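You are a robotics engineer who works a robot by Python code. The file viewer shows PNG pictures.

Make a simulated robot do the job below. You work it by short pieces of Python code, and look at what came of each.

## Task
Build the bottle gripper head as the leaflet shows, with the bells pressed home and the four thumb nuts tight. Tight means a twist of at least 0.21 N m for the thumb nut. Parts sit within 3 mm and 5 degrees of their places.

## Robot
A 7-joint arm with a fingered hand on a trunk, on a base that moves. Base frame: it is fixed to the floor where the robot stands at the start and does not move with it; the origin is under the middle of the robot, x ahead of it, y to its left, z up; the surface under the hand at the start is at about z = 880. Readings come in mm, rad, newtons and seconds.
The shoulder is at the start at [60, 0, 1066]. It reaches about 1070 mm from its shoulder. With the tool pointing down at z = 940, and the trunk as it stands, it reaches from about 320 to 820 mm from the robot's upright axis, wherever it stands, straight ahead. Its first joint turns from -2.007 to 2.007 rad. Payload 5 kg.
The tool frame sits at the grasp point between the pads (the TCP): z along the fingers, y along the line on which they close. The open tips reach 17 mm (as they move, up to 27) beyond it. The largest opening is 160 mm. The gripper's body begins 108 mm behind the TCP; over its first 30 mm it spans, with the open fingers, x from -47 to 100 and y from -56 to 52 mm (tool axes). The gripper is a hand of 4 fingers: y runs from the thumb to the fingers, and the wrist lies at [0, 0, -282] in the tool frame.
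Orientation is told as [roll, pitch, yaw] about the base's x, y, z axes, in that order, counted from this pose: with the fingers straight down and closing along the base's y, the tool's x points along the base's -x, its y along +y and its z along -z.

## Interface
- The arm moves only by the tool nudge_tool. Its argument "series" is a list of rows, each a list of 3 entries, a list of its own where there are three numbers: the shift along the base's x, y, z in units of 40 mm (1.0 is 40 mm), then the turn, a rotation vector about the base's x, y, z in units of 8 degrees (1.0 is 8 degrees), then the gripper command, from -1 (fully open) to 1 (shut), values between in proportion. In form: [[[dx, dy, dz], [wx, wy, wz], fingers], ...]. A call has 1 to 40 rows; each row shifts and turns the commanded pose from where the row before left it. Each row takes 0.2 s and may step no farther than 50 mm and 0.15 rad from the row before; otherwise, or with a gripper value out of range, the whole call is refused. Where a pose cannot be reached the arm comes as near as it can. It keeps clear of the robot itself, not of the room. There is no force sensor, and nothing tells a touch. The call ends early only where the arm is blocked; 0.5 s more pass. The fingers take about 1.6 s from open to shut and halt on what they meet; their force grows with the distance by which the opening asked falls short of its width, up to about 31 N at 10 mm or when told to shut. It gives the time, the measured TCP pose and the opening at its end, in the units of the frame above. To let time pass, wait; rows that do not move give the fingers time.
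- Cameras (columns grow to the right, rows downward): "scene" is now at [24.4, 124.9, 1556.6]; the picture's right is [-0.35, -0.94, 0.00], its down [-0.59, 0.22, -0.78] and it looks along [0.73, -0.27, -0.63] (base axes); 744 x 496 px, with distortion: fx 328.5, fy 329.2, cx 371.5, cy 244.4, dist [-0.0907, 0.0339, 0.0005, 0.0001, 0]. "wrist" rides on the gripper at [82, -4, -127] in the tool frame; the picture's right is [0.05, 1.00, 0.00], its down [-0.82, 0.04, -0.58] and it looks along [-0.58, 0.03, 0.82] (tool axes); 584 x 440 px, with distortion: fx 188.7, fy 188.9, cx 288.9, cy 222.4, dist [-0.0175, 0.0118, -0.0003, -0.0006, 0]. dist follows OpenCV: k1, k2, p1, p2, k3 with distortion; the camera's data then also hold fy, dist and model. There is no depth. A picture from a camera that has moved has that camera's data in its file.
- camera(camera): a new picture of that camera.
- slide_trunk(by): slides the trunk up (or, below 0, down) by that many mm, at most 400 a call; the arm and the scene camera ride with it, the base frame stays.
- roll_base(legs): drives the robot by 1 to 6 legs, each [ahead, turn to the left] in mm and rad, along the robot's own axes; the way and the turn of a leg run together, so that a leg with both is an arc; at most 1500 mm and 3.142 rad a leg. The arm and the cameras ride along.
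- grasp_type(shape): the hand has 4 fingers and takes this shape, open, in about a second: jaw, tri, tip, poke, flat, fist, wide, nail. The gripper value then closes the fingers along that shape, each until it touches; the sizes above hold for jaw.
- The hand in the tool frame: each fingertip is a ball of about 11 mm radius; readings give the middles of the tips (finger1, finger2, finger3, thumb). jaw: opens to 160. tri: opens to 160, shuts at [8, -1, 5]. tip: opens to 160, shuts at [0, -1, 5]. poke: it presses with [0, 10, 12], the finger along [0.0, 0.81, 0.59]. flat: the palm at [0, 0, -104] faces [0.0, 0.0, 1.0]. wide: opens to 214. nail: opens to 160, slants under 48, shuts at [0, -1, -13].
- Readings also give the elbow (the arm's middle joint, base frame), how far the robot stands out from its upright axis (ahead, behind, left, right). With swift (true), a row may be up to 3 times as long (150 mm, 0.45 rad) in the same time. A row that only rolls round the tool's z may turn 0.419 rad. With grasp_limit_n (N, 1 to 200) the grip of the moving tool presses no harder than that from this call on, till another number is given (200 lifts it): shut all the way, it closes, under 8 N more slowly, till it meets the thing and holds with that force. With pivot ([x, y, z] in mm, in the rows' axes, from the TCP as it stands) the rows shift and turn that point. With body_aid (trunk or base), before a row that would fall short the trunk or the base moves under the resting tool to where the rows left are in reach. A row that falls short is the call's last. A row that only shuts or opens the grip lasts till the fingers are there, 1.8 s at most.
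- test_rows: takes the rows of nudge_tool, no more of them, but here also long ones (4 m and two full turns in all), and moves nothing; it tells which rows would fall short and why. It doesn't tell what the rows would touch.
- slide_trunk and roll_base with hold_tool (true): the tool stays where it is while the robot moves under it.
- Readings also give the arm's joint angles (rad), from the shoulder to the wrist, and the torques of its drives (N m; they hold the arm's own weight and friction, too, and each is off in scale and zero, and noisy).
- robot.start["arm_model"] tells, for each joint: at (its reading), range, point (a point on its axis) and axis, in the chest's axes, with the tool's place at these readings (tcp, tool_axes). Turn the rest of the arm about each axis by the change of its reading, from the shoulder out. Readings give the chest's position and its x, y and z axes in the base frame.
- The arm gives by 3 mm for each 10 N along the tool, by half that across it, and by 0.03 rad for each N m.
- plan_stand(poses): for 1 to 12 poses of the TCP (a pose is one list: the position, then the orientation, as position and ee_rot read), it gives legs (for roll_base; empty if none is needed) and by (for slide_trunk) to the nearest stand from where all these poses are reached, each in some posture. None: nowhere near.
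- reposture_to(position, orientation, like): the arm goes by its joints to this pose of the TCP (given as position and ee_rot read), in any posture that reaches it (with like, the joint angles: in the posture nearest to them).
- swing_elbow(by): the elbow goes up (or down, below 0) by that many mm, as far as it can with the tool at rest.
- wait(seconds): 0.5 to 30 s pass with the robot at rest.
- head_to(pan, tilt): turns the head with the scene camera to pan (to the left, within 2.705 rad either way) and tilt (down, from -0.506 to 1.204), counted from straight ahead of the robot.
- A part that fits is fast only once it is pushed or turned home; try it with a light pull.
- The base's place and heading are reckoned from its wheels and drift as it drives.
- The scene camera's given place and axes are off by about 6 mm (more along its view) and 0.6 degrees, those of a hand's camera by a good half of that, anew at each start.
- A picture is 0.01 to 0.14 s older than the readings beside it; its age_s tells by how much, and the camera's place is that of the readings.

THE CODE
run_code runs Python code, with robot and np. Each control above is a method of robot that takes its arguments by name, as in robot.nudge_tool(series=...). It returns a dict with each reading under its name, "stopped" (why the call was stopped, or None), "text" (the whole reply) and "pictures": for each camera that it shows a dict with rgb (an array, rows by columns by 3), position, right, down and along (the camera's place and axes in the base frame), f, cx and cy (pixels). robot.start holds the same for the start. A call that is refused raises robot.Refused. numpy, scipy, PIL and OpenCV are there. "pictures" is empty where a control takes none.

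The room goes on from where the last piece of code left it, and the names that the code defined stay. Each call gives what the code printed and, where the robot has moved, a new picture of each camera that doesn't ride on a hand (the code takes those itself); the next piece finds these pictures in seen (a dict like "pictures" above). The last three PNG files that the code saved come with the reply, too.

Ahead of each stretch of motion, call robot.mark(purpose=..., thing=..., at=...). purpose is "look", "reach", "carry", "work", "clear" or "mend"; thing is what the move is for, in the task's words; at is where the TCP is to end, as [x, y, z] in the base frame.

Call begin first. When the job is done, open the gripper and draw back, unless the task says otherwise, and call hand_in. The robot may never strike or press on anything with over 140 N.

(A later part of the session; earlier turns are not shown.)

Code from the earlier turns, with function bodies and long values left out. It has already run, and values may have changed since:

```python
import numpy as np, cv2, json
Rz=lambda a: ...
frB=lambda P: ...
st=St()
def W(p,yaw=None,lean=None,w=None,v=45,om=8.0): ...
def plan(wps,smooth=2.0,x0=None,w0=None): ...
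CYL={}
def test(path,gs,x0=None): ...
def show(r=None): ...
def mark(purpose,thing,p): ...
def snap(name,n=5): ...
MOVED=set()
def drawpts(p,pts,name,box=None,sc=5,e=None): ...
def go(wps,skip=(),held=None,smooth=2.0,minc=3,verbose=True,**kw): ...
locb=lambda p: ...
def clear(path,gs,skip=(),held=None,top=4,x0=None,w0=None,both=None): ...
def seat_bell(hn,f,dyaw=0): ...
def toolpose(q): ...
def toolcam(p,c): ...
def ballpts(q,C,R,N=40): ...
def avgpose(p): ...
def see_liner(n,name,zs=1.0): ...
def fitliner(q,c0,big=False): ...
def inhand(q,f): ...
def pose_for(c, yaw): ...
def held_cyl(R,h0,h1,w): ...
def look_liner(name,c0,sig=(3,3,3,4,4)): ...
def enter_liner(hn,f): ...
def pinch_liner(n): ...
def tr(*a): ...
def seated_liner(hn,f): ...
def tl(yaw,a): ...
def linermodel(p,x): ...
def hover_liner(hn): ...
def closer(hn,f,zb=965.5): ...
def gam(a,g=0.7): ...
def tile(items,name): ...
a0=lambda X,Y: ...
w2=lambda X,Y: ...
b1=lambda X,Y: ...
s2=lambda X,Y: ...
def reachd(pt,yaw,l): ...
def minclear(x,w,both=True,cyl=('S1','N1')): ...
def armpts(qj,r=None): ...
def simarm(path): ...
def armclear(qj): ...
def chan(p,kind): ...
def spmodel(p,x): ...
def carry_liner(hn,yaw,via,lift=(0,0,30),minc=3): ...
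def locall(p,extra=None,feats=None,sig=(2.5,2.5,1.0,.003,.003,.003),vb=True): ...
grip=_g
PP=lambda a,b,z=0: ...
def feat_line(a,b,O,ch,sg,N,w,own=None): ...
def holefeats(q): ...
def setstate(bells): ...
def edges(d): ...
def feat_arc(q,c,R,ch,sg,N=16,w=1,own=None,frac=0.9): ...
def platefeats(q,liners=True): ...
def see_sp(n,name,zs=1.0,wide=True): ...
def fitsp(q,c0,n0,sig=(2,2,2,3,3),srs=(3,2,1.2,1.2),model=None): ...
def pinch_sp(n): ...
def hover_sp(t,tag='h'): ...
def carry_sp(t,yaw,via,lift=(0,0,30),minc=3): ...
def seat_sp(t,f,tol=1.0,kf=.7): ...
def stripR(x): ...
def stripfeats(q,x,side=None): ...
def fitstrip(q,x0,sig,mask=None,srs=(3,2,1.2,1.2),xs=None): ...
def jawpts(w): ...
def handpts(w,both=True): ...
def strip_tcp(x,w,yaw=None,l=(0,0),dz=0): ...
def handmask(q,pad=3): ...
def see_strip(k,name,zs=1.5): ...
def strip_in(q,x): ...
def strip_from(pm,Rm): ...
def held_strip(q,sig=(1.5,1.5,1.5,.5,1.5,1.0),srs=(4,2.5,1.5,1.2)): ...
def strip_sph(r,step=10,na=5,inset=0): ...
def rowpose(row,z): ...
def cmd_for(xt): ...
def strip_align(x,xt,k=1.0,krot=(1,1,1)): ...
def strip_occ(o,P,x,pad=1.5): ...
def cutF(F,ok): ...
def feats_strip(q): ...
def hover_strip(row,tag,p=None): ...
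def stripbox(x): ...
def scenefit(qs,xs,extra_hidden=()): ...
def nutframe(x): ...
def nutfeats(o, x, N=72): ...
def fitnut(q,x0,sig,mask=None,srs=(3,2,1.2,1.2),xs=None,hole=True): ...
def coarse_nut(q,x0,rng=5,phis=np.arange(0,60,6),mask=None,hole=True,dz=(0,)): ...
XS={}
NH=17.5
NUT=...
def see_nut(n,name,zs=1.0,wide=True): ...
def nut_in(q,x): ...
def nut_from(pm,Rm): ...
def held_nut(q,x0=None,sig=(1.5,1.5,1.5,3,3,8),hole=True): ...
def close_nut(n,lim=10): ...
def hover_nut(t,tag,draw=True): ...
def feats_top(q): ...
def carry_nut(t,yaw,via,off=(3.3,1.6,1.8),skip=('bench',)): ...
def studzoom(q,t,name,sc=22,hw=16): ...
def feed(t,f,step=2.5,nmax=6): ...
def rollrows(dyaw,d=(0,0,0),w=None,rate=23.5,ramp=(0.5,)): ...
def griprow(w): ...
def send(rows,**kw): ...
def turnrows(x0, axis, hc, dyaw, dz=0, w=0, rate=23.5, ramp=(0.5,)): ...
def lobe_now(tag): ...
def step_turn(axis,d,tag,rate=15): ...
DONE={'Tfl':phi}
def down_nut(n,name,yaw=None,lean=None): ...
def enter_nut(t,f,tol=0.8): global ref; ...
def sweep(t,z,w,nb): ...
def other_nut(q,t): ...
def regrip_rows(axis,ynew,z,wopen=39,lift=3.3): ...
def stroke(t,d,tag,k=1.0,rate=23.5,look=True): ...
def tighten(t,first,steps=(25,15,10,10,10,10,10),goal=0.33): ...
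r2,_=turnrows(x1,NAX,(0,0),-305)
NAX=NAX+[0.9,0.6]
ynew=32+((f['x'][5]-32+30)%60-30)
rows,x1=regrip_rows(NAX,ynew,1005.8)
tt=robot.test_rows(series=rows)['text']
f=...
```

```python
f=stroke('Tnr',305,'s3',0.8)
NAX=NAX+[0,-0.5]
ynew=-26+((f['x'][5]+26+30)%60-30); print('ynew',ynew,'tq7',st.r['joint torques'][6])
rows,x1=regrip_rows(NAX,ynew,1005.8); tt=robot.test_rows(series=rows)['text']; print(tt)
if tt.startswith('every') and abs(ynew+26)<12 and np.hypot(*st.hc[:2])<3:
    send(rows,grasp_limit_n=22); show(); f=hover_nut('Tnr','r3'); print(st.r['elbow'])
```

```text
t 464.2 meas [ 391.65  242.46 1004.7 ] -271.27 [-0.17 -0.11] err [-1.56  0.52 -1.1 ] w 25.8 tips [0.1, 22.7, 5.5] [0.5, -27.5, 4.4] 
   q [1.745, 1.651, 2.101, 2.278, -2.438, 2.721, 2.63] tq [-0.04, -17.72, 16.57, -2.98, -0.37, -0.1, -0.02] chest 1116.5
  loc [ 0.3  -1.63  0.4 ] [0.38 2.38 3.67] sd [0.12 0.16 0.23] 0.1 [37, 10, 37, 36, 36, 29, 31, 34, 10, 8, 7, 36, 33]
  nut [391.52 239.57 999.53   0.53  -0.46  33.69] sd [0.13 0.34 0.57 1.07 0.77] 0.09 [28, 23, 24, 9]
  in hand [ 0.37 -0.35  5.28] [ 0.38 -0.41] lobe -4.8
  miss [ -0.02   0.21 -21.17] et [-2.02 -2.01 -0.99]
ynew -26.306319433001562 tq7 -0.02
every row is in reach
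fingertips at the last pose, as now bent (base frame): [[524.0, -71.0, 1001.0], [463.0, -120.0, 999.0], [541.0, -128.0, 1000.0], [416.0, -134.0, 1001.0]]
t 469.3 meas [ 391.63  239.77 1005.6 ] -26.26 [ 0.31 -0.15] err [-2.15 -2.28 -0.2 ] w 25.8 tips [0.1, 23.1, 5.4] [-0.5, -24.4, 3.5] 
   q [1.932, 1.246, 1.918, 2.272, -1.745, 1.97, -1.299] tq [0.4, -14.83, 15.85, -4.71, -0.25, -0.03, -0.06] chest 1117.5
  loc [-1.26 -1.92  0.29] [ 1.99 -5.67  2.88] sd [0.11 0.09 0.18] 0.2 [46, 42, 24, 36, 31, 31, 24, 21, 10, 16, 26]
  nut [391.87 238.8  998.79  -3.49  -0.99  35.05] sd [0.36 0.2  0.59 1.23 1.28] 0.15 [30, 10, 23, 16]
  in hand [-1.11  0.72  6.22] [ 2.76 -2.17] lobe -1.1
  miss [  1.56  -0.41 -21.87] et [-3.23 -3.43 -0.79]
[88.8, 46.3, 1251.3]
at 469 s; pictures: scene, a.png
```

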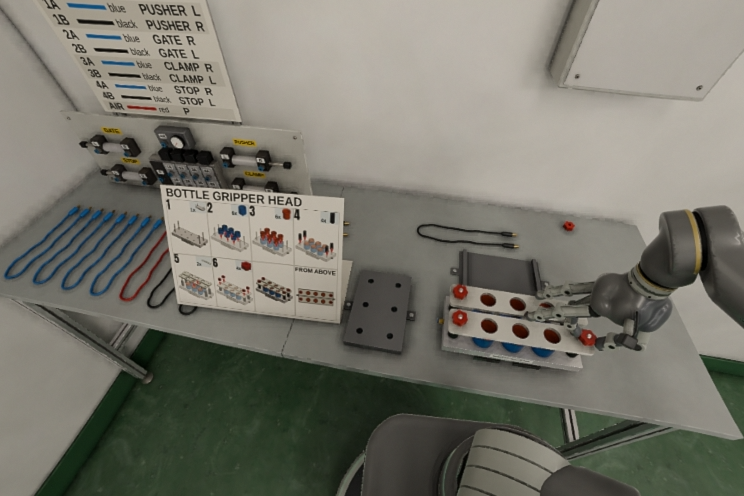

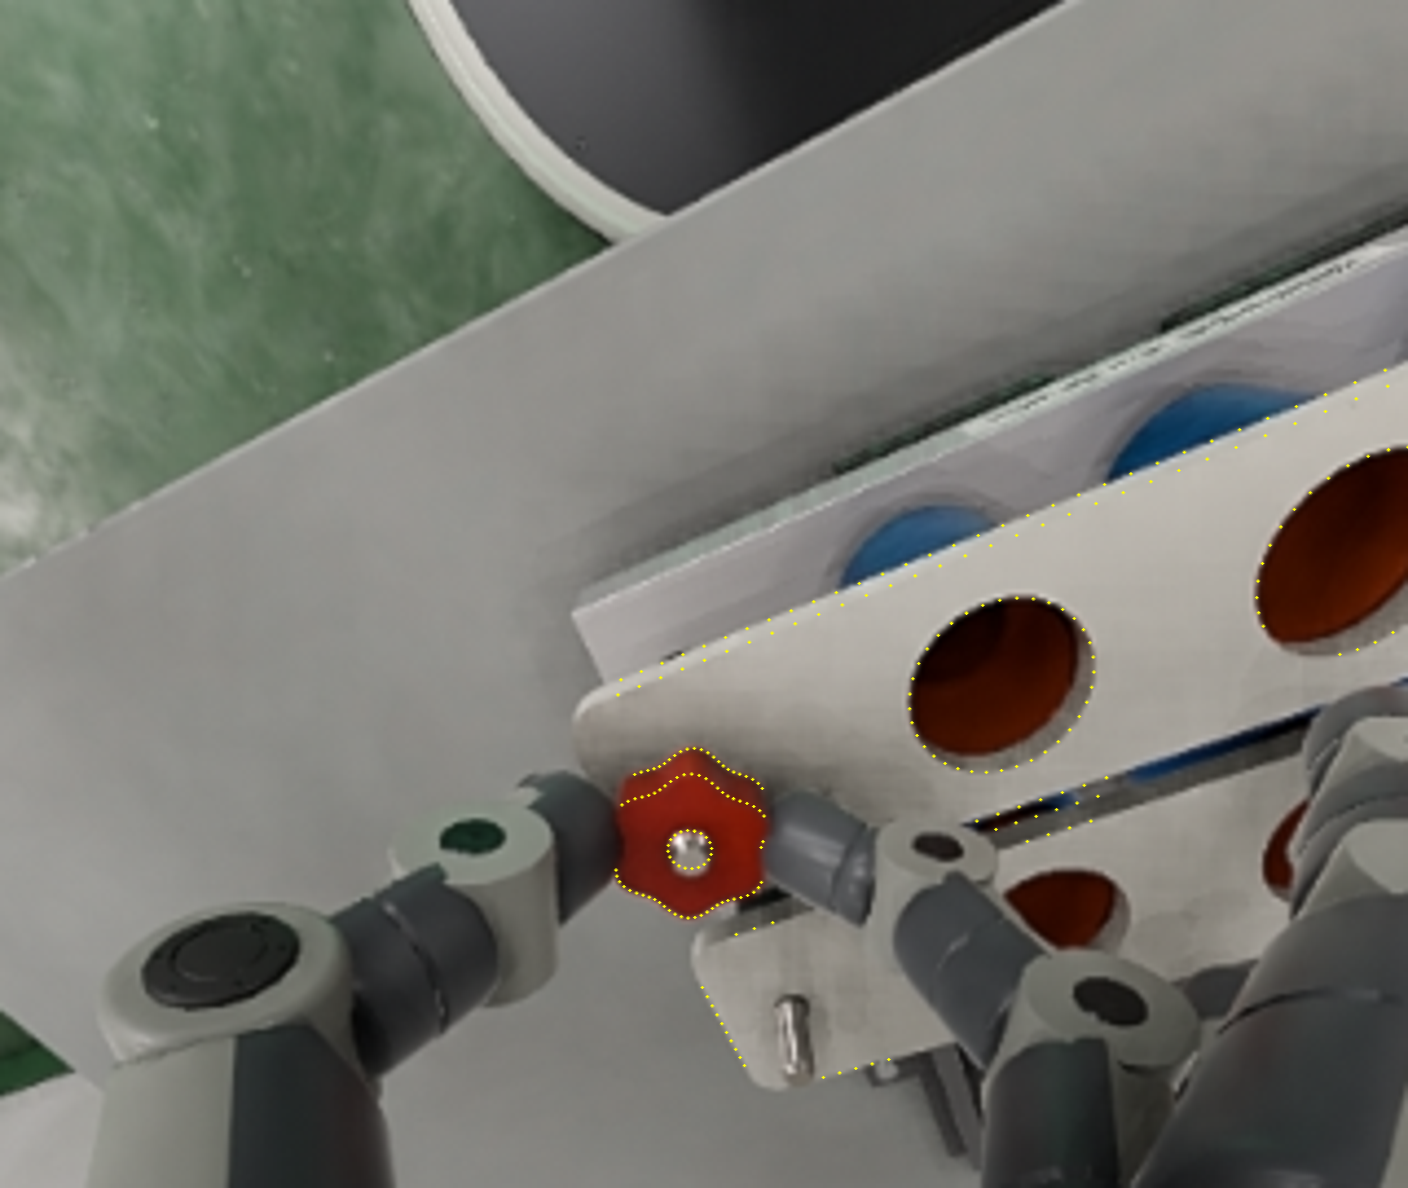

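```python
o=tighten('Tnr',175,steps=(25,15,10,10,10,10),goal=0.33); print(o)
```

```text
yaw -201 meas -201.31 tq7 0.09 lag 9.6 phi 48.4 w 25.4 hc [-1.95  1.11  6.29] z 1005.2
yaw -226 meas -225.95 tq7 0.17 lag 12.3 phi 26.4 w 25.3 hc [-2.6   1.11  6.65] z 1005.3
yaw -241 meas -240.73 tq7 0.29 lag 15.4 phi 14.7 w 25.3 hc [-3.15  1.3   6.93] z 1005.1
yaw -251 meas -250.53 tq7 0.33 lag 17.5 phi 6.9 w 25.3 hc [-2.68  1.45  7.24] z 1004.7
yaw -261 meas -260.44 tq7 0.31 lag 18.7 phi 58.3 w 25.3 hc [-2.63  1.41  7.06] z 1004.6
yaw -271 meas -270.69 tq7 0.41 lag 20.8 phi 50.3 w 25.4 hc [-1.94  1.57  7.19] z 1004.9
[0.09, 0.17, 0.29, 0.33, 0.31, 0.41]
at 476 s; pictures: scene, b.png
```

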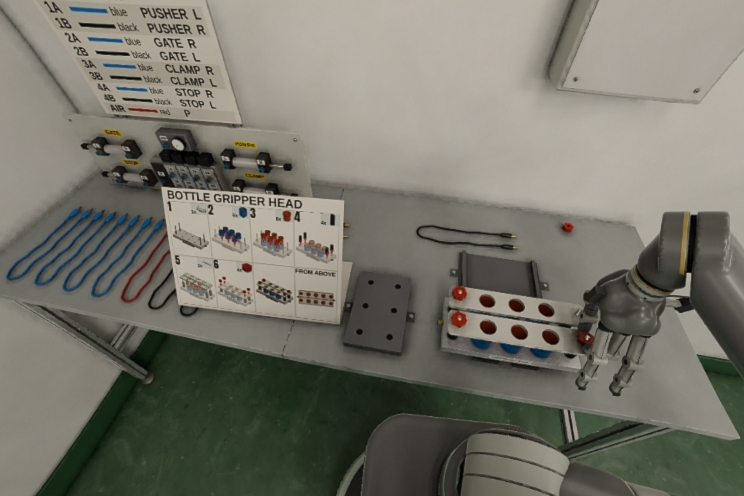

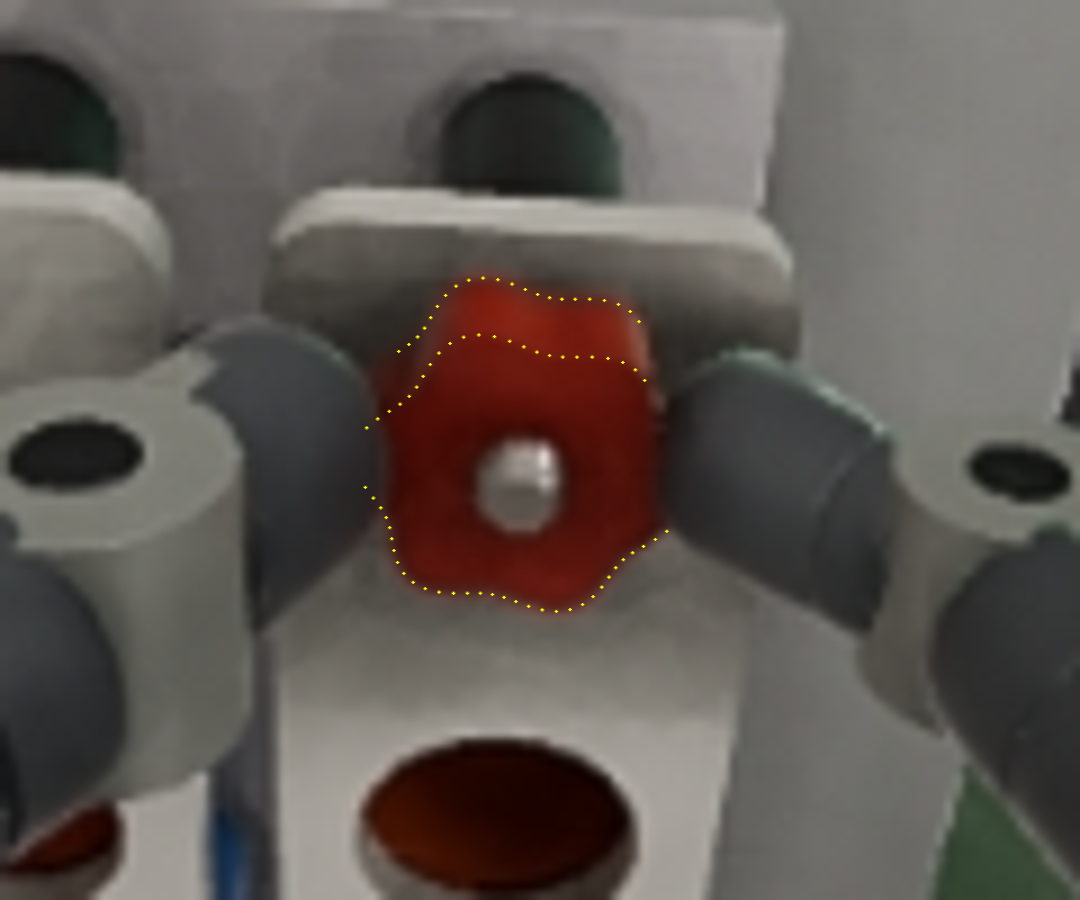

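```python
mark("clear","thumb nut",st.x[:3]+[0,0,20])
grip(39); show()
p=snap('nTnr_rel',5); q=locall(p,np.array([np.r_[st.hc-st.hn*h,19] for h in(2,10)]),feats_top)
DONE['Tnr']=51.5; other_nut(q,'Tnr')
CYL['nTnr']=[XS['Tnr'][:2].copy(),16,982,998.6]
x=st.x[:3].copy(); n='N4'
for yaw,a in((26,-10),(26,-11),(15,-9),(0,-8),(0,-7)):
    l=tl(yaw,a); g=NUT[n][:3]+[2.5,1.5,26]
    wps=[W(x+[0,0,17],v=9),W(x+[25,-4,42],-252,v=25),W([650,180,995],-50,l*.6,w=44),W([795,143,943],yaw-8,l,v=30),W(g,yaw,l,v=16)]
    pa,ga=plan(wps); print(yaw,a,len(pa),reachd(NUT[n][:3],yaw,l),clear(pa[3:],ga[3:],x0=pa[2],top=5)); 
    p2,g2=plan(wps+[W(g-[0,0,23])]); print('   ',test(p2,g2).split('\n')[0]); Q=simarm(pa); print('   ',Q[-1],[min(armclear(q).values()) for q in Q[::-3]][:6])
```

```text
t 477.2 meas [ 393.76  241.21 1005.6 ] -271.09 [-0.23  0.12] err [-1.63 -0.06 -0.2 ] w 38.3 tips [-1.0, 30.4, 5.9] [0.1, -31.9, 3.5] 
   q [1.763, 1.63, 2.07, 2.279, -2.361, 2.621, 2.695] tq [-0.25, -17.5, 14.5, -2.28, -0.06, 0.1, -0.04] chest 1123.9
  loc [-0.01 -0.19  0.27] [1.41 2.95 2.98] sd [0.12 0.16 0.23] 0.11 [37, 10, 38, 36, 36, 27, 32, 35, 10, 11, 11, 36, 30]
  other nut Tnr [391.36 239.88 998.68  50.65] was 51.5 [35, 22, 22]
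26 -10 43 (np.float64(767.9545277095957), array([ 785.56,  112.03, 1176.64])) [('nTnr', (12.3, 0, [0.0, 30.0, 6.0])), ('Tnr', (13.0, 0, [0.0, 30.0, 6.0])), ('Tfr', (13.8, 0, [0.0, -32.0, 4.0])), ('N4', (14.9, 39, [0.0, 32.0, 6.0])), ('bench', (25.8, 39, [0.0, -34.0, 4.0]))]
    every row is in reach
    [ 0.8   1.42  1.41  0.57 -1.8   1.77 -2.75] [102, 96, 111, 143, 182, 208]
26 -11 43 (np.float64(764.9182677222209), array([ 781.13,  109.87, 1175.73])) [('nTnr', (12.3, 0, [0.0, 30.0, 6.0])), ('Tnr', (13.0, 0, [0.0, 30.0, 6.0])), ('Tfr', (13.8, 0, [0.0, -32.0, 4.0])), ('N4', (14.9, 39, [0.0, 32.0, 6.0])), ('bench', (25.8, 39, [0.0, -34.0, 4.0]))]
    every row is in reach
    [ 0.82  1.43  1.43  0.61 -1.79  1.75 -2.73] [104, 99, 115, 147, 185, 211]
15 -9 42 (np.float64(764.683115664352), array([ 786.84,  122.21, 1177.47])) [('nTnr', (12.0, 0, [0.0, 30.0, 6.0])), ('Tnr', (12.9, 0, [0.0, 30.0, 6.0])), ('Tfr', (13.7, 0, [0.0, -32.0, 4.0])), ('N4', (15.4, 38, [0.0, 32.0, 6.0])), ('bench', (25.7, 38, [0.0, -34.0, 4.0]))]
    every row is in reach
    [ 0.8   1.42  1.4   0.61 -1.82  1.75 -2.52] [101, 95, 113, 154, 194, 217]
0 -8 40 (np.float64(762.6863493385208), array([ 790.06,  133.8 , 1178.21])) [('nTnr', (12.1, 0, [0.0, 30.0, 6.0])), ('Tnr', (13.0, 0, [0.0, 30.0, 6.0])), ('Tfr', (13.8, 0, [0.0, -32.0, 4.0])), ('N4', (14.9, 36, [0.0, -34.0, 4.0])), ('bench', (25.7, 36, [0.0, -34.0, 4.0]))]
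    every row is in reach
    [ 0.8   1.41  1.39  0.63 -1.85  1.75 -2.24] [99, 92, 119, 178, 207, 231]
0 -7 40 (np.float64(767.2260118328926), array([ 795.02,  133.8 , 1178.86])) [('nTnr', (12.1, 0, [0.0, 30.0, 6.0])), ('Tnr', (13.0, 0, [0.0, 30.0, 6.0])), ('Tfr', (13.8, 0, [0.0, -32.0, 4.0])), ('N4', (14.9, 36, [0.0, -34.0, 4.0])), ('bench', (25.7, 36, [0.0, -34.0, 4.0]))]
    every row is in reach
    [ 0.77  1.41  1.37  0.58 -1.85  1.78 -2.27] [98, 90, 116, 175, 205, 229]
at 477 s; pictures: scene
```

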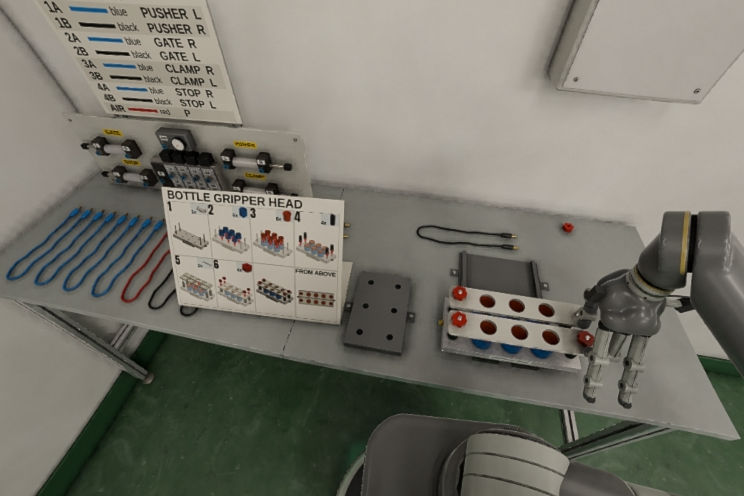

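```python
DONE['Tnr']=50.7
yaw=26; l=tl(yaw,-10); g=NUT['N4'][:3]+[2.5,1.5,26]
wps=[W(x+[0,0,16],v=10),W(x+[22,-4,42],-254,v=25,om=8.5),W([650,180,990],-55,l*.6,w=44,om=8.5),W([795,143,936],yaw-14,l,v=30,om=8.5),W(g,yaw,l,v=20,om=8.5)]
pa,ga=plan(wps); Q=simarm(pa); print(len(pa),Q[-1],[min(armclear(q).values()) for q in Q[::-2]][:8])
assert len(pa)<=40
mark("reach","thumb nut",NUT['N4'][:3])
go(wps,skip=('Tnr','nTnr')); show(); print(st.r['elbow'],armclear(np.array(st.r['joint angles'])))
f=see_nut('N4','N4a')
```

```text
39 [ 0.8   1.42  1.41  0.57 -1.8   1.77 -2.75] [102, 100, 107, 123, 147, 174, 197, 214]
rows 39 [('Pf', (7.4, 0, [0.0, -32.0, 4.0])), ('Pn', (7.7, 0, [0.0, 30.0, 6.0])), ('Tfr', (8.5, 0, [0.0, -37.0, -8.0]))]
t 485.6 meas [829.93 134.05 918.5 ] 26.26 [-9.09 -4.23] err [-2.57 -2.05 -1.5 ] w 42.6 tips [0.2, 31.8, 6.1] [-0.6, -34.5, 3.9] 
   q [0.819, 1.41, 1.379, 0.609, -1.759, 1.744, -2.738] tq [0.08, -32.57, 11.06, -2.61, 0.25, -0.01, 0.02] chest 1123.6
[429.1, -151.4, 1176.1] {'leaflet': 485, 'wallbox': 103, 'panel': 793}
  nut [829.4  137.45 894.16  26.55] was [830.  134.6 894.   26. ] 0.09 [33, 9, 24, 20] tool [829.08 133.83 918.47]
at 486 s; pictures: scene, a.png
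```

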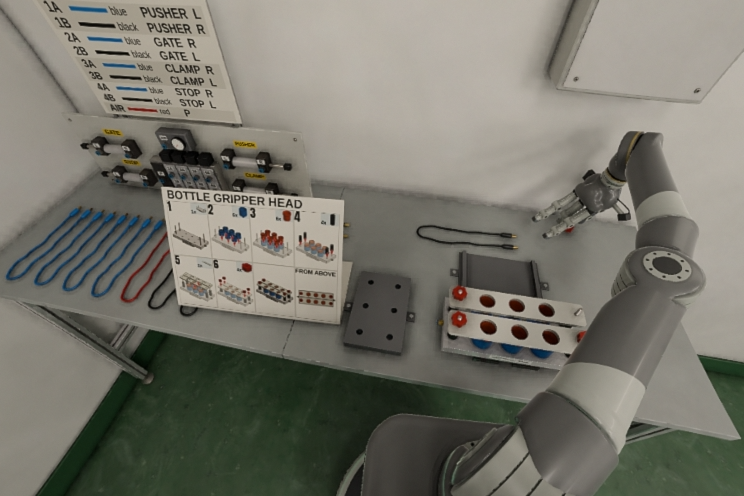

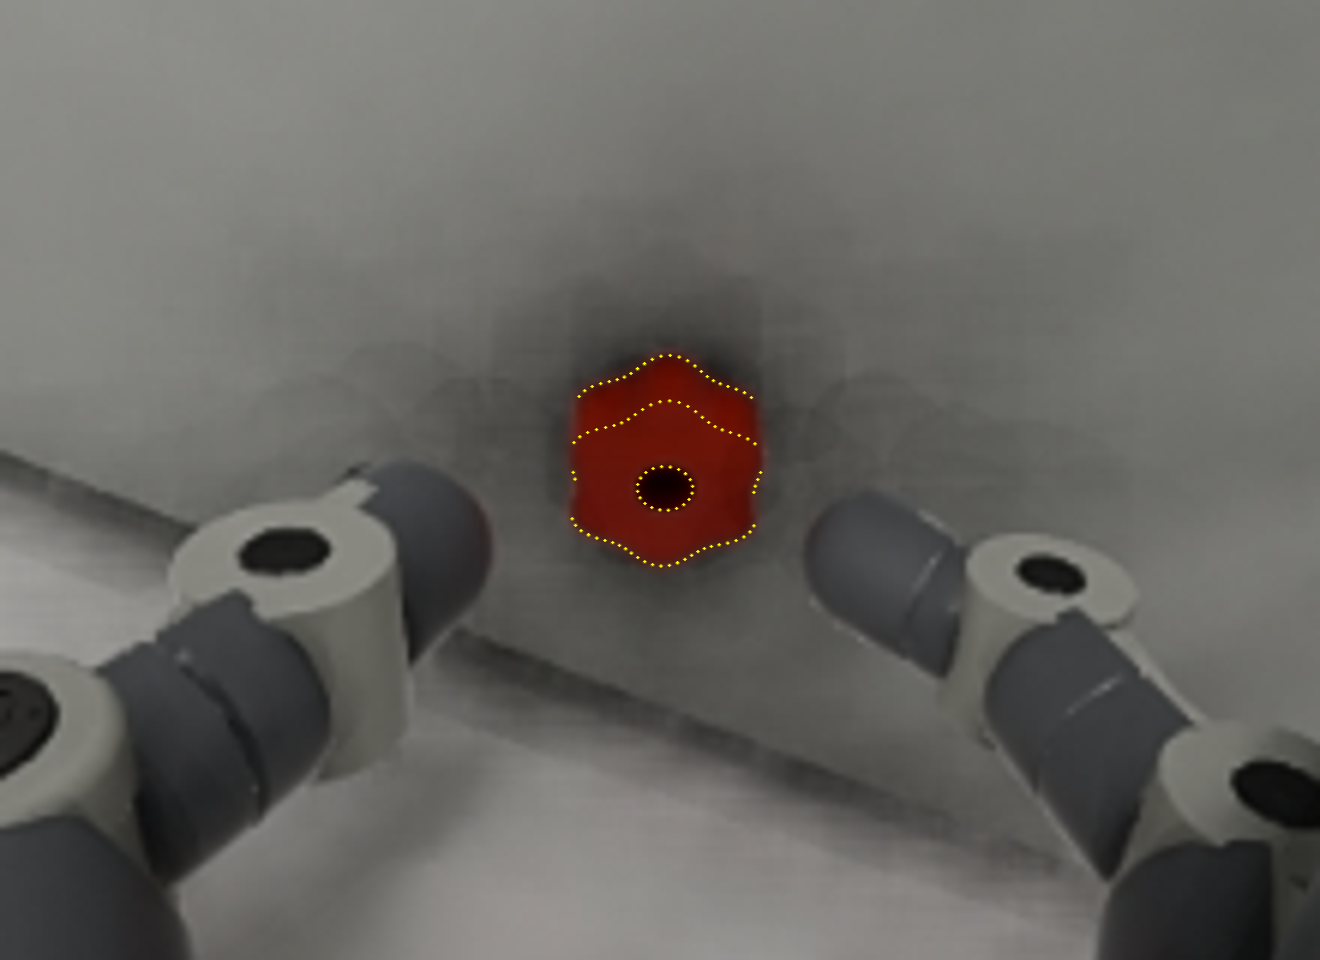

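```python
d=down_nut('N4','N4a',26,l)
```

```text
rows 3 [('bench', (12.3, 2, [0.0, -34.0, 4.0])), ('wall', (26.3, 0, [-25.0, -30.0, -128.0])), ('wallbox', (40.3, 0, [0.0, 0.0, -290.0]))]
t 486.6 meas [830.31 138.17 905.1 ] 26.26 [-9.12 -4.18] err [-1.25 -0.25 -1.45] w 42.6 tips [0.2, 31.8, 6.1] [-0.6, -34.5, 3.9] 
   q [0.831, 1.424, 1.377, 0.644, -1.754, 1.714, -2.707] tq [-0.06, -32.32, 11.59, -2.97, 0.24, 0.09, -0.07] chest 1123.6
  nut [829.66 137.73 894.06  25.95] was [829.4  137.45 894.16  26.55] 0.1 [31, 18, 25, 20] tool [829.71 137.46 904.76]
t 487.2 meas [829.31 135.3  900.  ] 26.26 [-9.09 -4.23] err [-1.81 -2.71 -0.48] w 42.6 tips [0.2, 31.8, 6.1] [-0.6, -34.5, 3.9] 
   q [0.829, 1.431, 1.374, 0.637, -1.751, 1.705, -2.709] tq [0.0, -31.93, 11.64, -2.58, 0.33, -0.01, 0.08] chest 1123.6
  nut [829.33 137.3  894.61  26.34] was [829.66 137.73 894.06  25.95] 0.1 [31, 19, 25, 20] tool [829.11 135.27 900.22]
  in tool [-0.1   1.75  5.71]
at 487 s; pictures: scene, a.png
```

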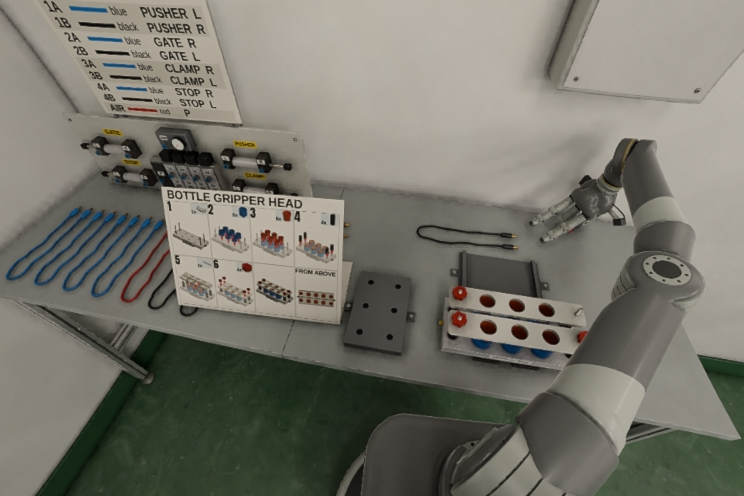

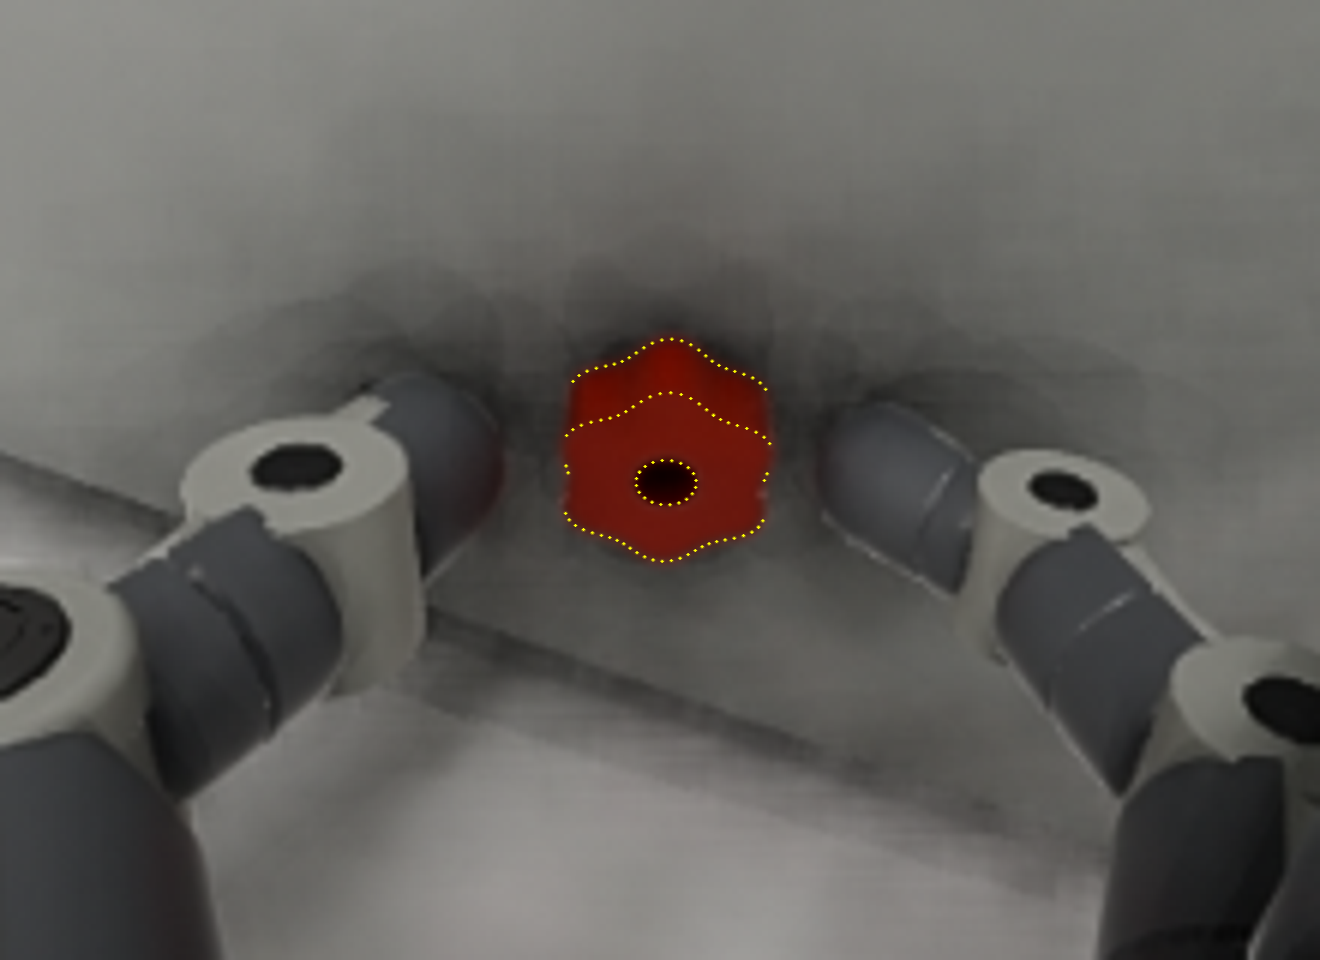

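```python
dd=Rz(np.radians(26))@[0,0.8,0]+[0,0,-0.8]
rows=[[(frB(dd)/40).tolist(),[0,0,0],float(1-44/80)]]+griprow(0)
send(rows,grasp_limit_n=12); show(); MOVED.add('N4'); CYL.pop('N4',None); print(st.r['fingertips'])
p=snap('N4c',5); q=avgpose(p); f=held_nut(q,NUT['N4'].copy()); drawpts(q,f['pts'],'b.png',(230,160,350,260),9)
x=st.x[:3].copy(); t='Tfr'; yaw=26
g,l2=pose_for(XS[t]+[0,0,6+NH],yaw); g=g+[2.0,3.0,1.2]; print(g,l2)
via=[W(x+[0,0,14],v=7),W(x+[-45,10,45],v=28),W([640,190,1030],yaw,l2),W([515,228,1056])]
wps=via+[W(g+[4,-1,16],v=30),W(g+[0,0,7],v=12),W(g,v=6)]; pa,ga=plan(wps); Q=simarm(pa); print(len(pa),Q[-1],[min(armclear(q).values()) for q in Q[:10]],clear(pa,ga,skip=('bench',),held=held_cyl(16,0,18,28)));print(test(pa,ga))
```

```text
t 488.8 meas [828.32 138.37 899.3 ] 26.13 [-9.33 -4.14] err [-2.44 -0.36 -0.38] w 27.6 tips [0.7, 22.9, 5.6] [-0.1, -24.8, 3.9] 
   q [0.834, 1.431, 1.375, 0.653, -1.752, 1.696, -2.695] tq [0.0, -30.27, 10.41, -2.23, 0.3, 0.07, 0.07] chest 1123.7
[[29.7, 108.9, -1.5], [0.7, 22.9, 5.6], [-30.2, 112.2, -4.6], [-0.1, -24.8, 3.9]]
  nut [827.54 139.31 894.16  -1.09   1.28  26.26] sd [0.4  0.22 0.53 0.73 0.74] 0.1 [29, 8, 25, 20]
  in hand [0.99 1.75 4.53] [-9.66  1.16] lobe -0.1
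[ 458.37  239.72 1032.5 ] [-8.21 -5.3 ]
17 [ 1.9   1.19  1.88  2.15 -1.58  1.73 -2.18] [120, 115, 108, 102, 102, 115, 140, 173, 209, 249] [('Tfr', (6.8, 16, [9.0, -5.0, 14.0])), ('wall', (27.9, 0, [-25.0, -30.0, -128.0])), ('Pf', (27.9, 16, [-6.0, 2.0, 17.0])), ('Pn', (31.4, 16, [30.0, 94.0, 5.0]))]
every row is in reach
fingertips at the last pose, as now bent (base frame): [[495.0, -63.0, 1030.0], [493.0, -155.0, 1026.0], [551.0, -82.0, 1044.0], [475.0, -199.0, 1027.0]]
at 489 s; pictures: scene, b.png
```

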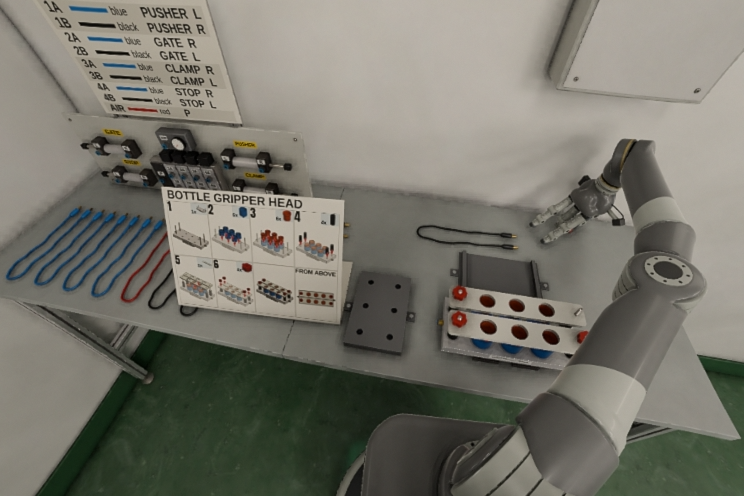

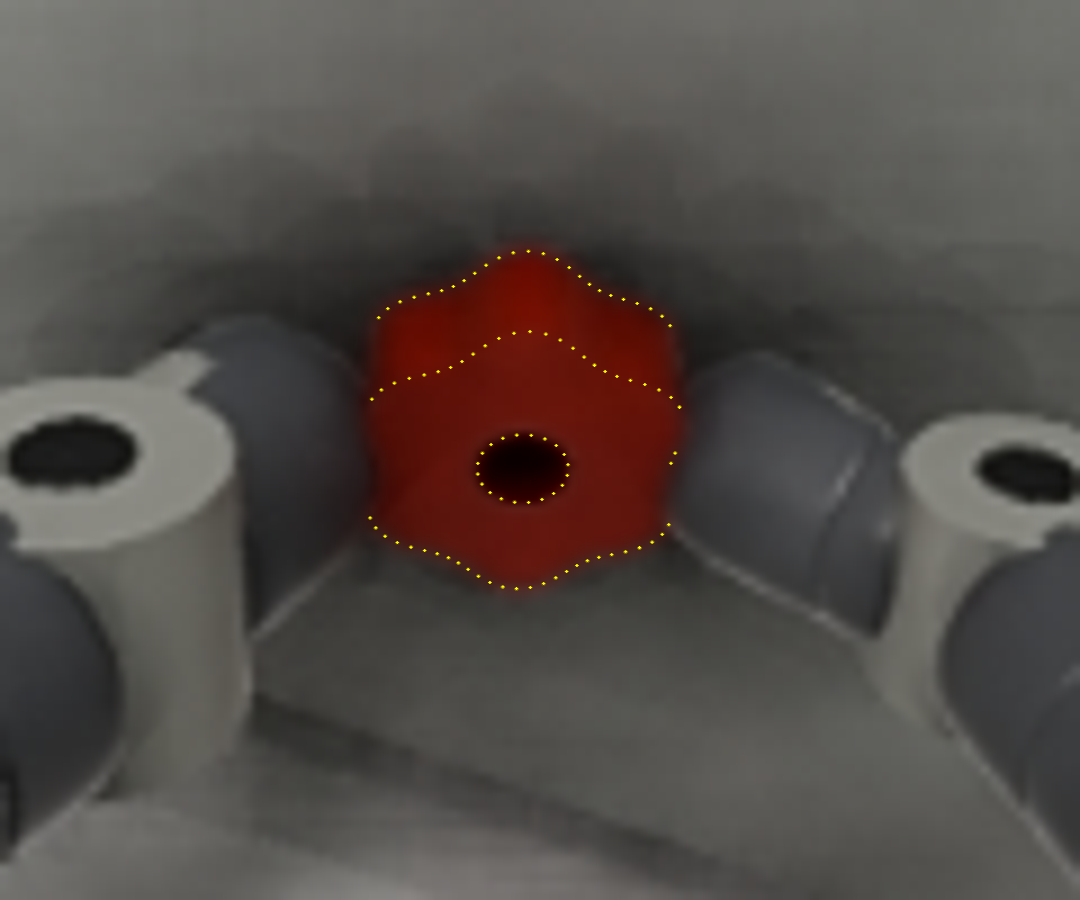

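```python
yaw=35; t='Tfr'; st.hc=np.array([1.0,1.2,4.9])
g,l2=pose_for(XS[t]+[0,0,6+NH],yaw); l2=tl(yaw,-9.8)*.5+l2*.5; g=g+[1.6,3.0,1.0]; print(g,l2)
via=[W(x+[0,0,14],v=7),W(x+[-45,10,45],v=28),W([640,190,1030],yaw,l2),W([515,228,1056])]
wps=via+[W(g+[4,-1,16],v=30),W(g+[0,0,7],v=12),W(g,v=6)]
mark("carry","thumb nut",XS[t]+[0,0,3])
go(wps,held=held_cyl(16,0,18,28),skip=('bench',)); show(); f=hover_nut(t,'h'); zs=studzoom(f['q'],'Tfr','c.png',sc=26,hw=18)
```

```text
[ 457.84  240.31 1032.68] [-7.65 -6.07]
rows 17 [('Tfr', (6.6, 16, [12.0, 1.0, 14.0])), ('Pf', (27.6, 16, [3.0, 10.0, 16.0])), ('wall', (27.9, 0, [-25.0, -30.0, -128.0]))]
t 492.9 meas [ 454.55  239.6  1030.2 ] 35.11 [-7.54 -6.21] err [-3.29 -0.72 -2.48] w 27.3 tips [0.7, 22.9, 5.6] [-0.1, -24.8, 3.9] 
   q [1.89, 1.234, 1.892, 2.15, -1.616, 1.778, -2.353] tq [-0.35, -16.21, 16.14, -4.5, 0.17, -0.03, 0.01] chest 1123.7
  loc [-0.82 -1.62 -0.46] [-1.38  0.64  3.75] sd [0.16 0.2  0.3 ] 0.15 [19, 10, 25, 29, 24, 26, 10]
  nut [ 452.48  238.89 1025.89   -0.36    0.62   34.51] sd [0.35 0.27 0.51 0.61 0.7 ] 0.09 [32, 20, 24, 20]
  in hand [1.06 1.77 4.79] [-9.77  1.33] lobe 0.9
  miss [-2.77  0.42  5.19] et [-4.12 -2.77 -1.9 ]
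at 493 s; pictures: scene, a.png, c.png
```

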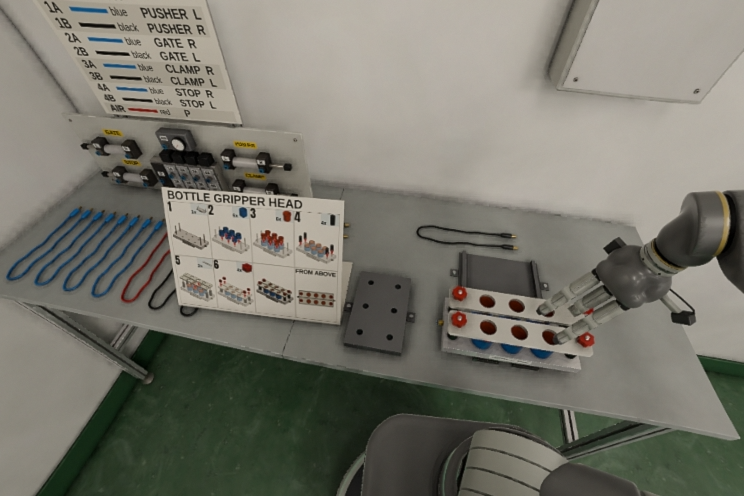

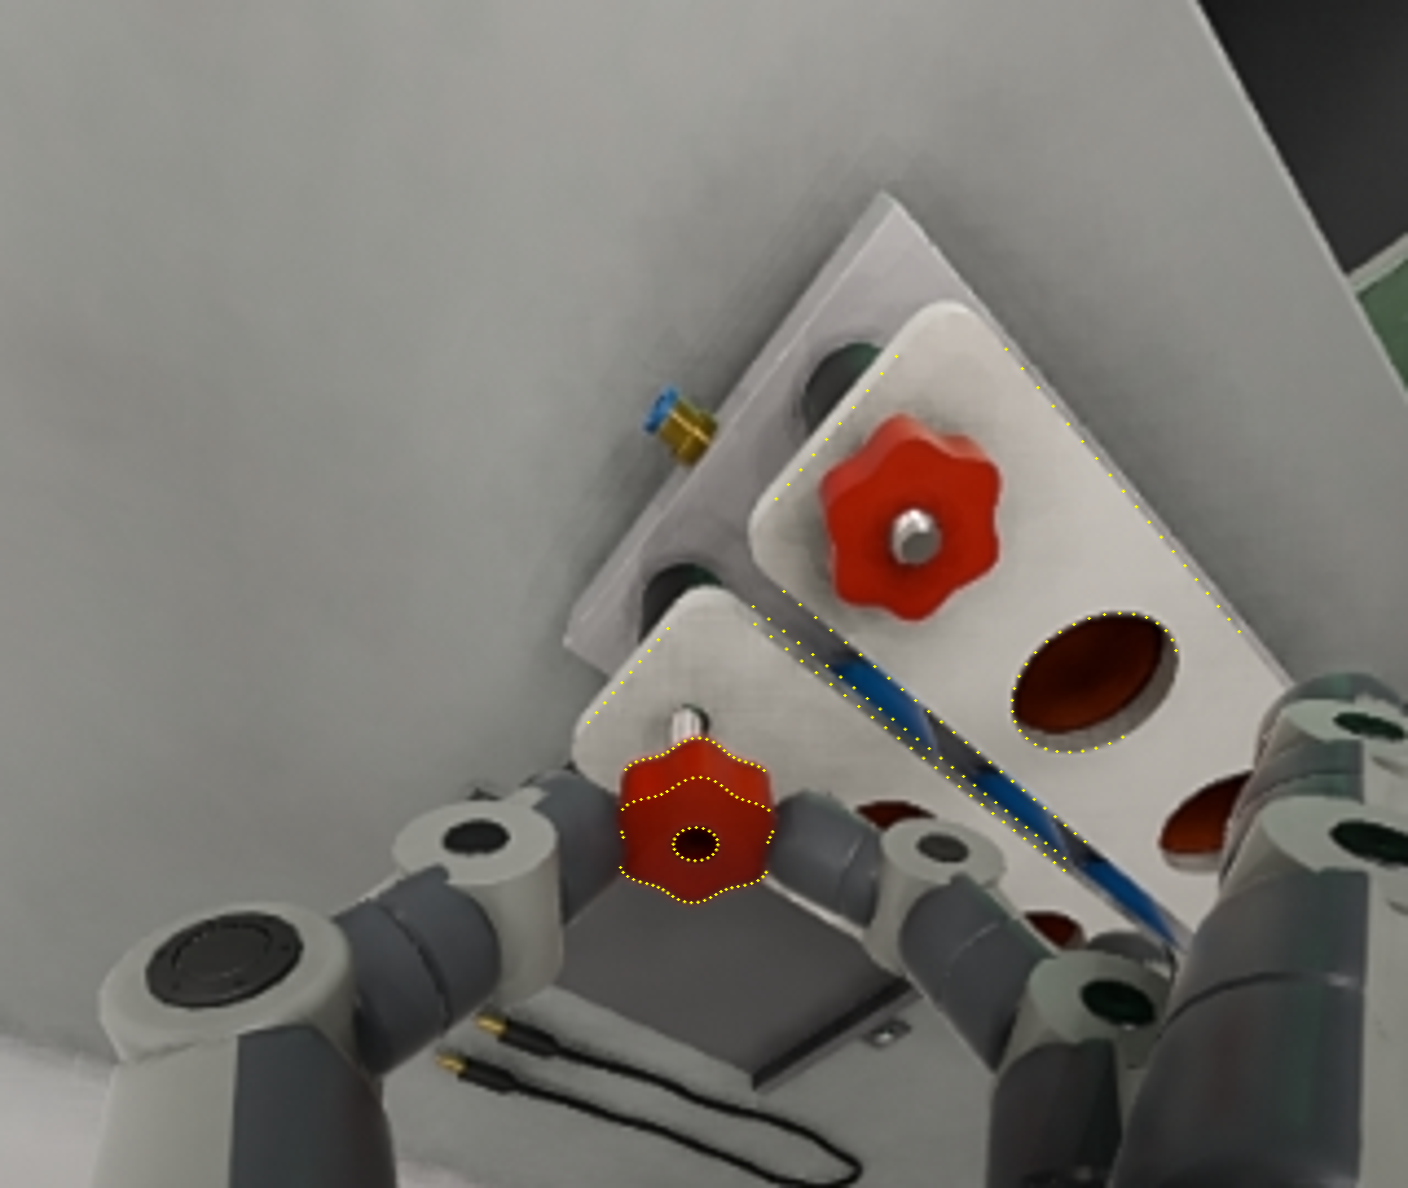

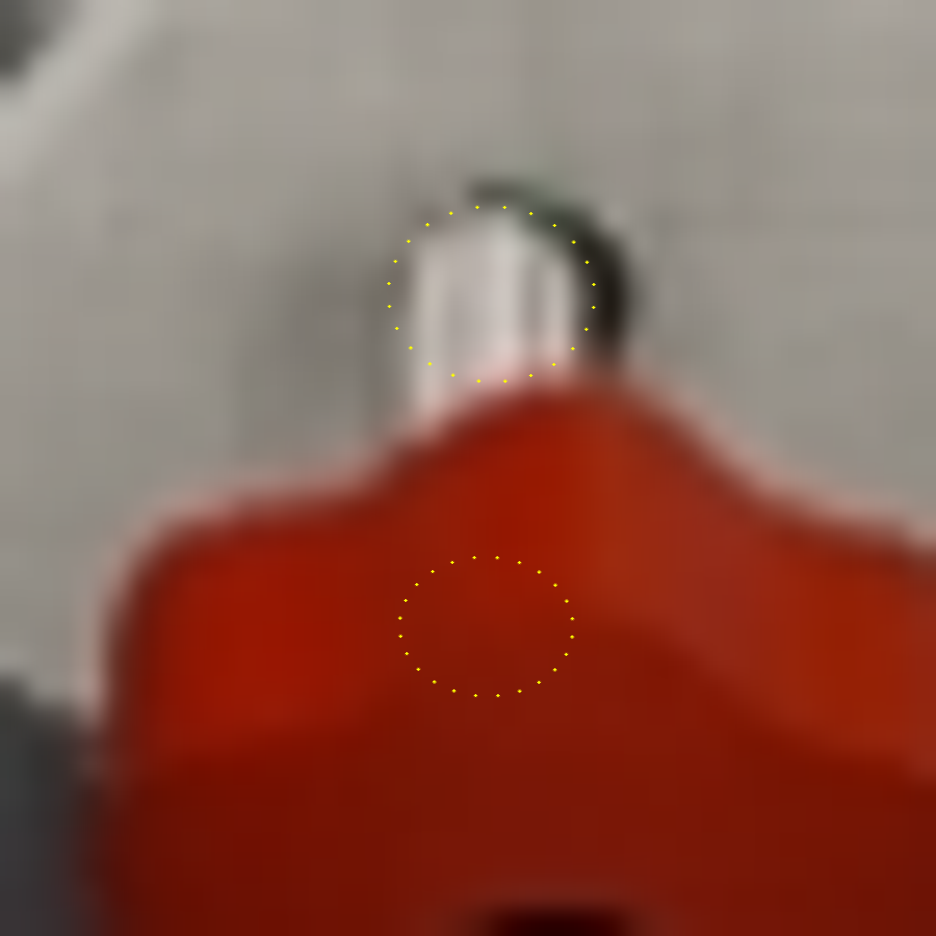

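```python
go([W(st.x[:3]+[1.8,-0.1,-3.6],v=4)],smooth=0.6,verbose=False,skip=(t,)); f=hover_nut(t,'h2')
if np.hypot(*f['m'][:2])<0.9: f=enter_nut(t,f,tol=0.9)
```

```text
loc [-0.23 -0.46 -1.07] [-2.02 -0.74  1.68] sd [0.15 0.27 0.29] 0.23 [20, 10, 24, 28, 24, 25, 10, 5]
  nut [ 455.51  239.53 1021.5    -0.52    0.44   34.63] sd [0.37 0.29 0.54 0.63 0.67] 0.09 [27, 23, 24, 20]
  in hand [0.98 1.78 4.93] [-9.6   1.23] lobe 0.7
  miss [0.31 1.11 0.8 ] et [-2.98 -2.1  -2.56]
at 494 s; pictures: scene, a.png
```

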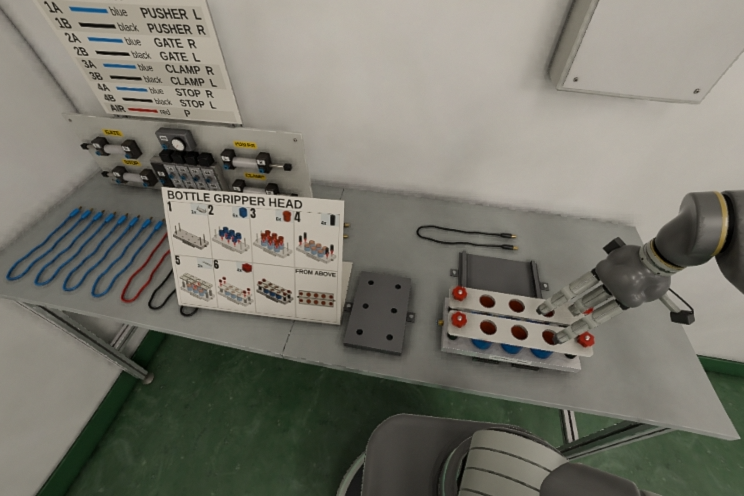

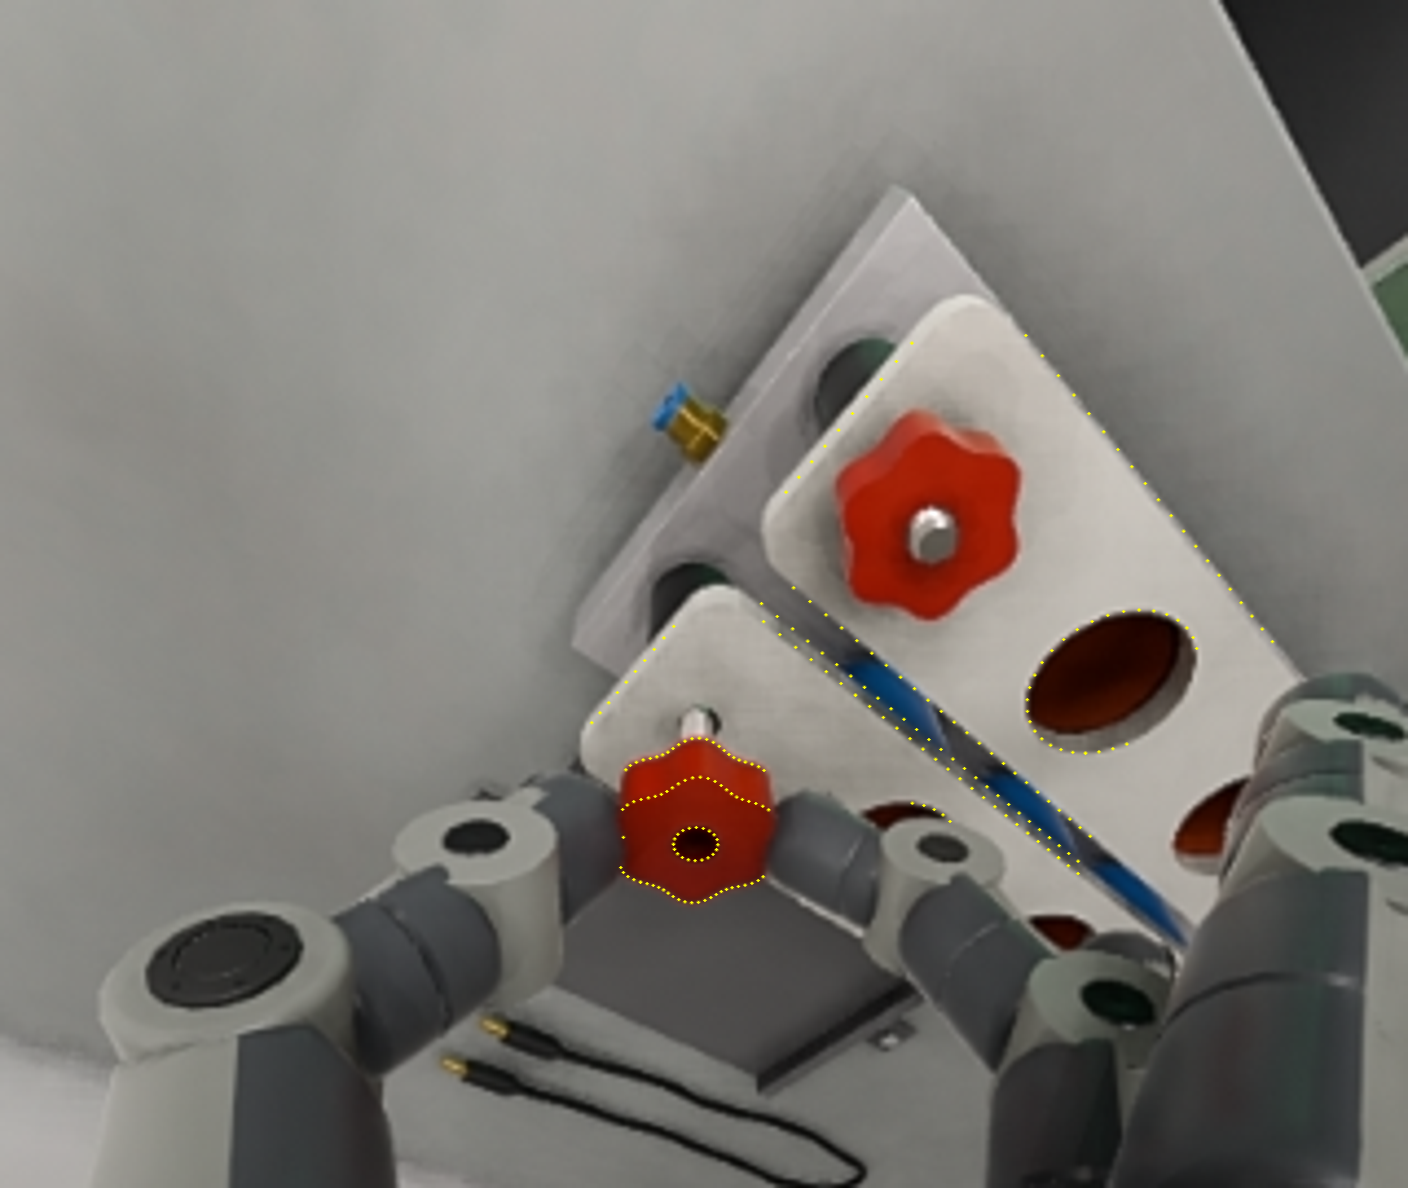

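```python
f=enter_nut(t,f,tol=1.3); print(st.x,st.r['fingertips'])
```

```text
force [ 1.09  0.77 -3.9 ]
  loc [ 0.5   0.66 -0.6 ] [-1.59 -0.4   2.59] sd [0.15 0.26 0.3 ] 0.21 [19, 4, 23, 26, 24, 25, 10]
  nut [ 455.72  238.36 1019.28   -0.55    0.14   34.9 ] sd [0.37 0.28 0.54 0.63 0.68] 0.01 [27, 21, 24, 20]
  in hand [0.98 1.69 4.59] [-9.39  0.98] lobe 0.3
  miss [ 0.52  0.03 -1.43] et [-2.6  -2.5  -0.83]
Traceback (most recent call last):
  File "code192", line 1, in <module>
    f=enter_nut(t,f,tol=1.3); print(st.x,st.r['fingertips'])
  File "code160", line 9, in enter_nut
    if m[2]>-2.3 or abs(st.hc[2]-hc[2])>0.9 or np.hypot(*f['x'][3:5])>5: raise RuntimeError('not entered')
                                                                         ^^^^^^^^^^^^^^^^^^^^^^^^^^^^^^^^^
RuntimeError: not entered
at 495 s; pictures: scene, a.png
```

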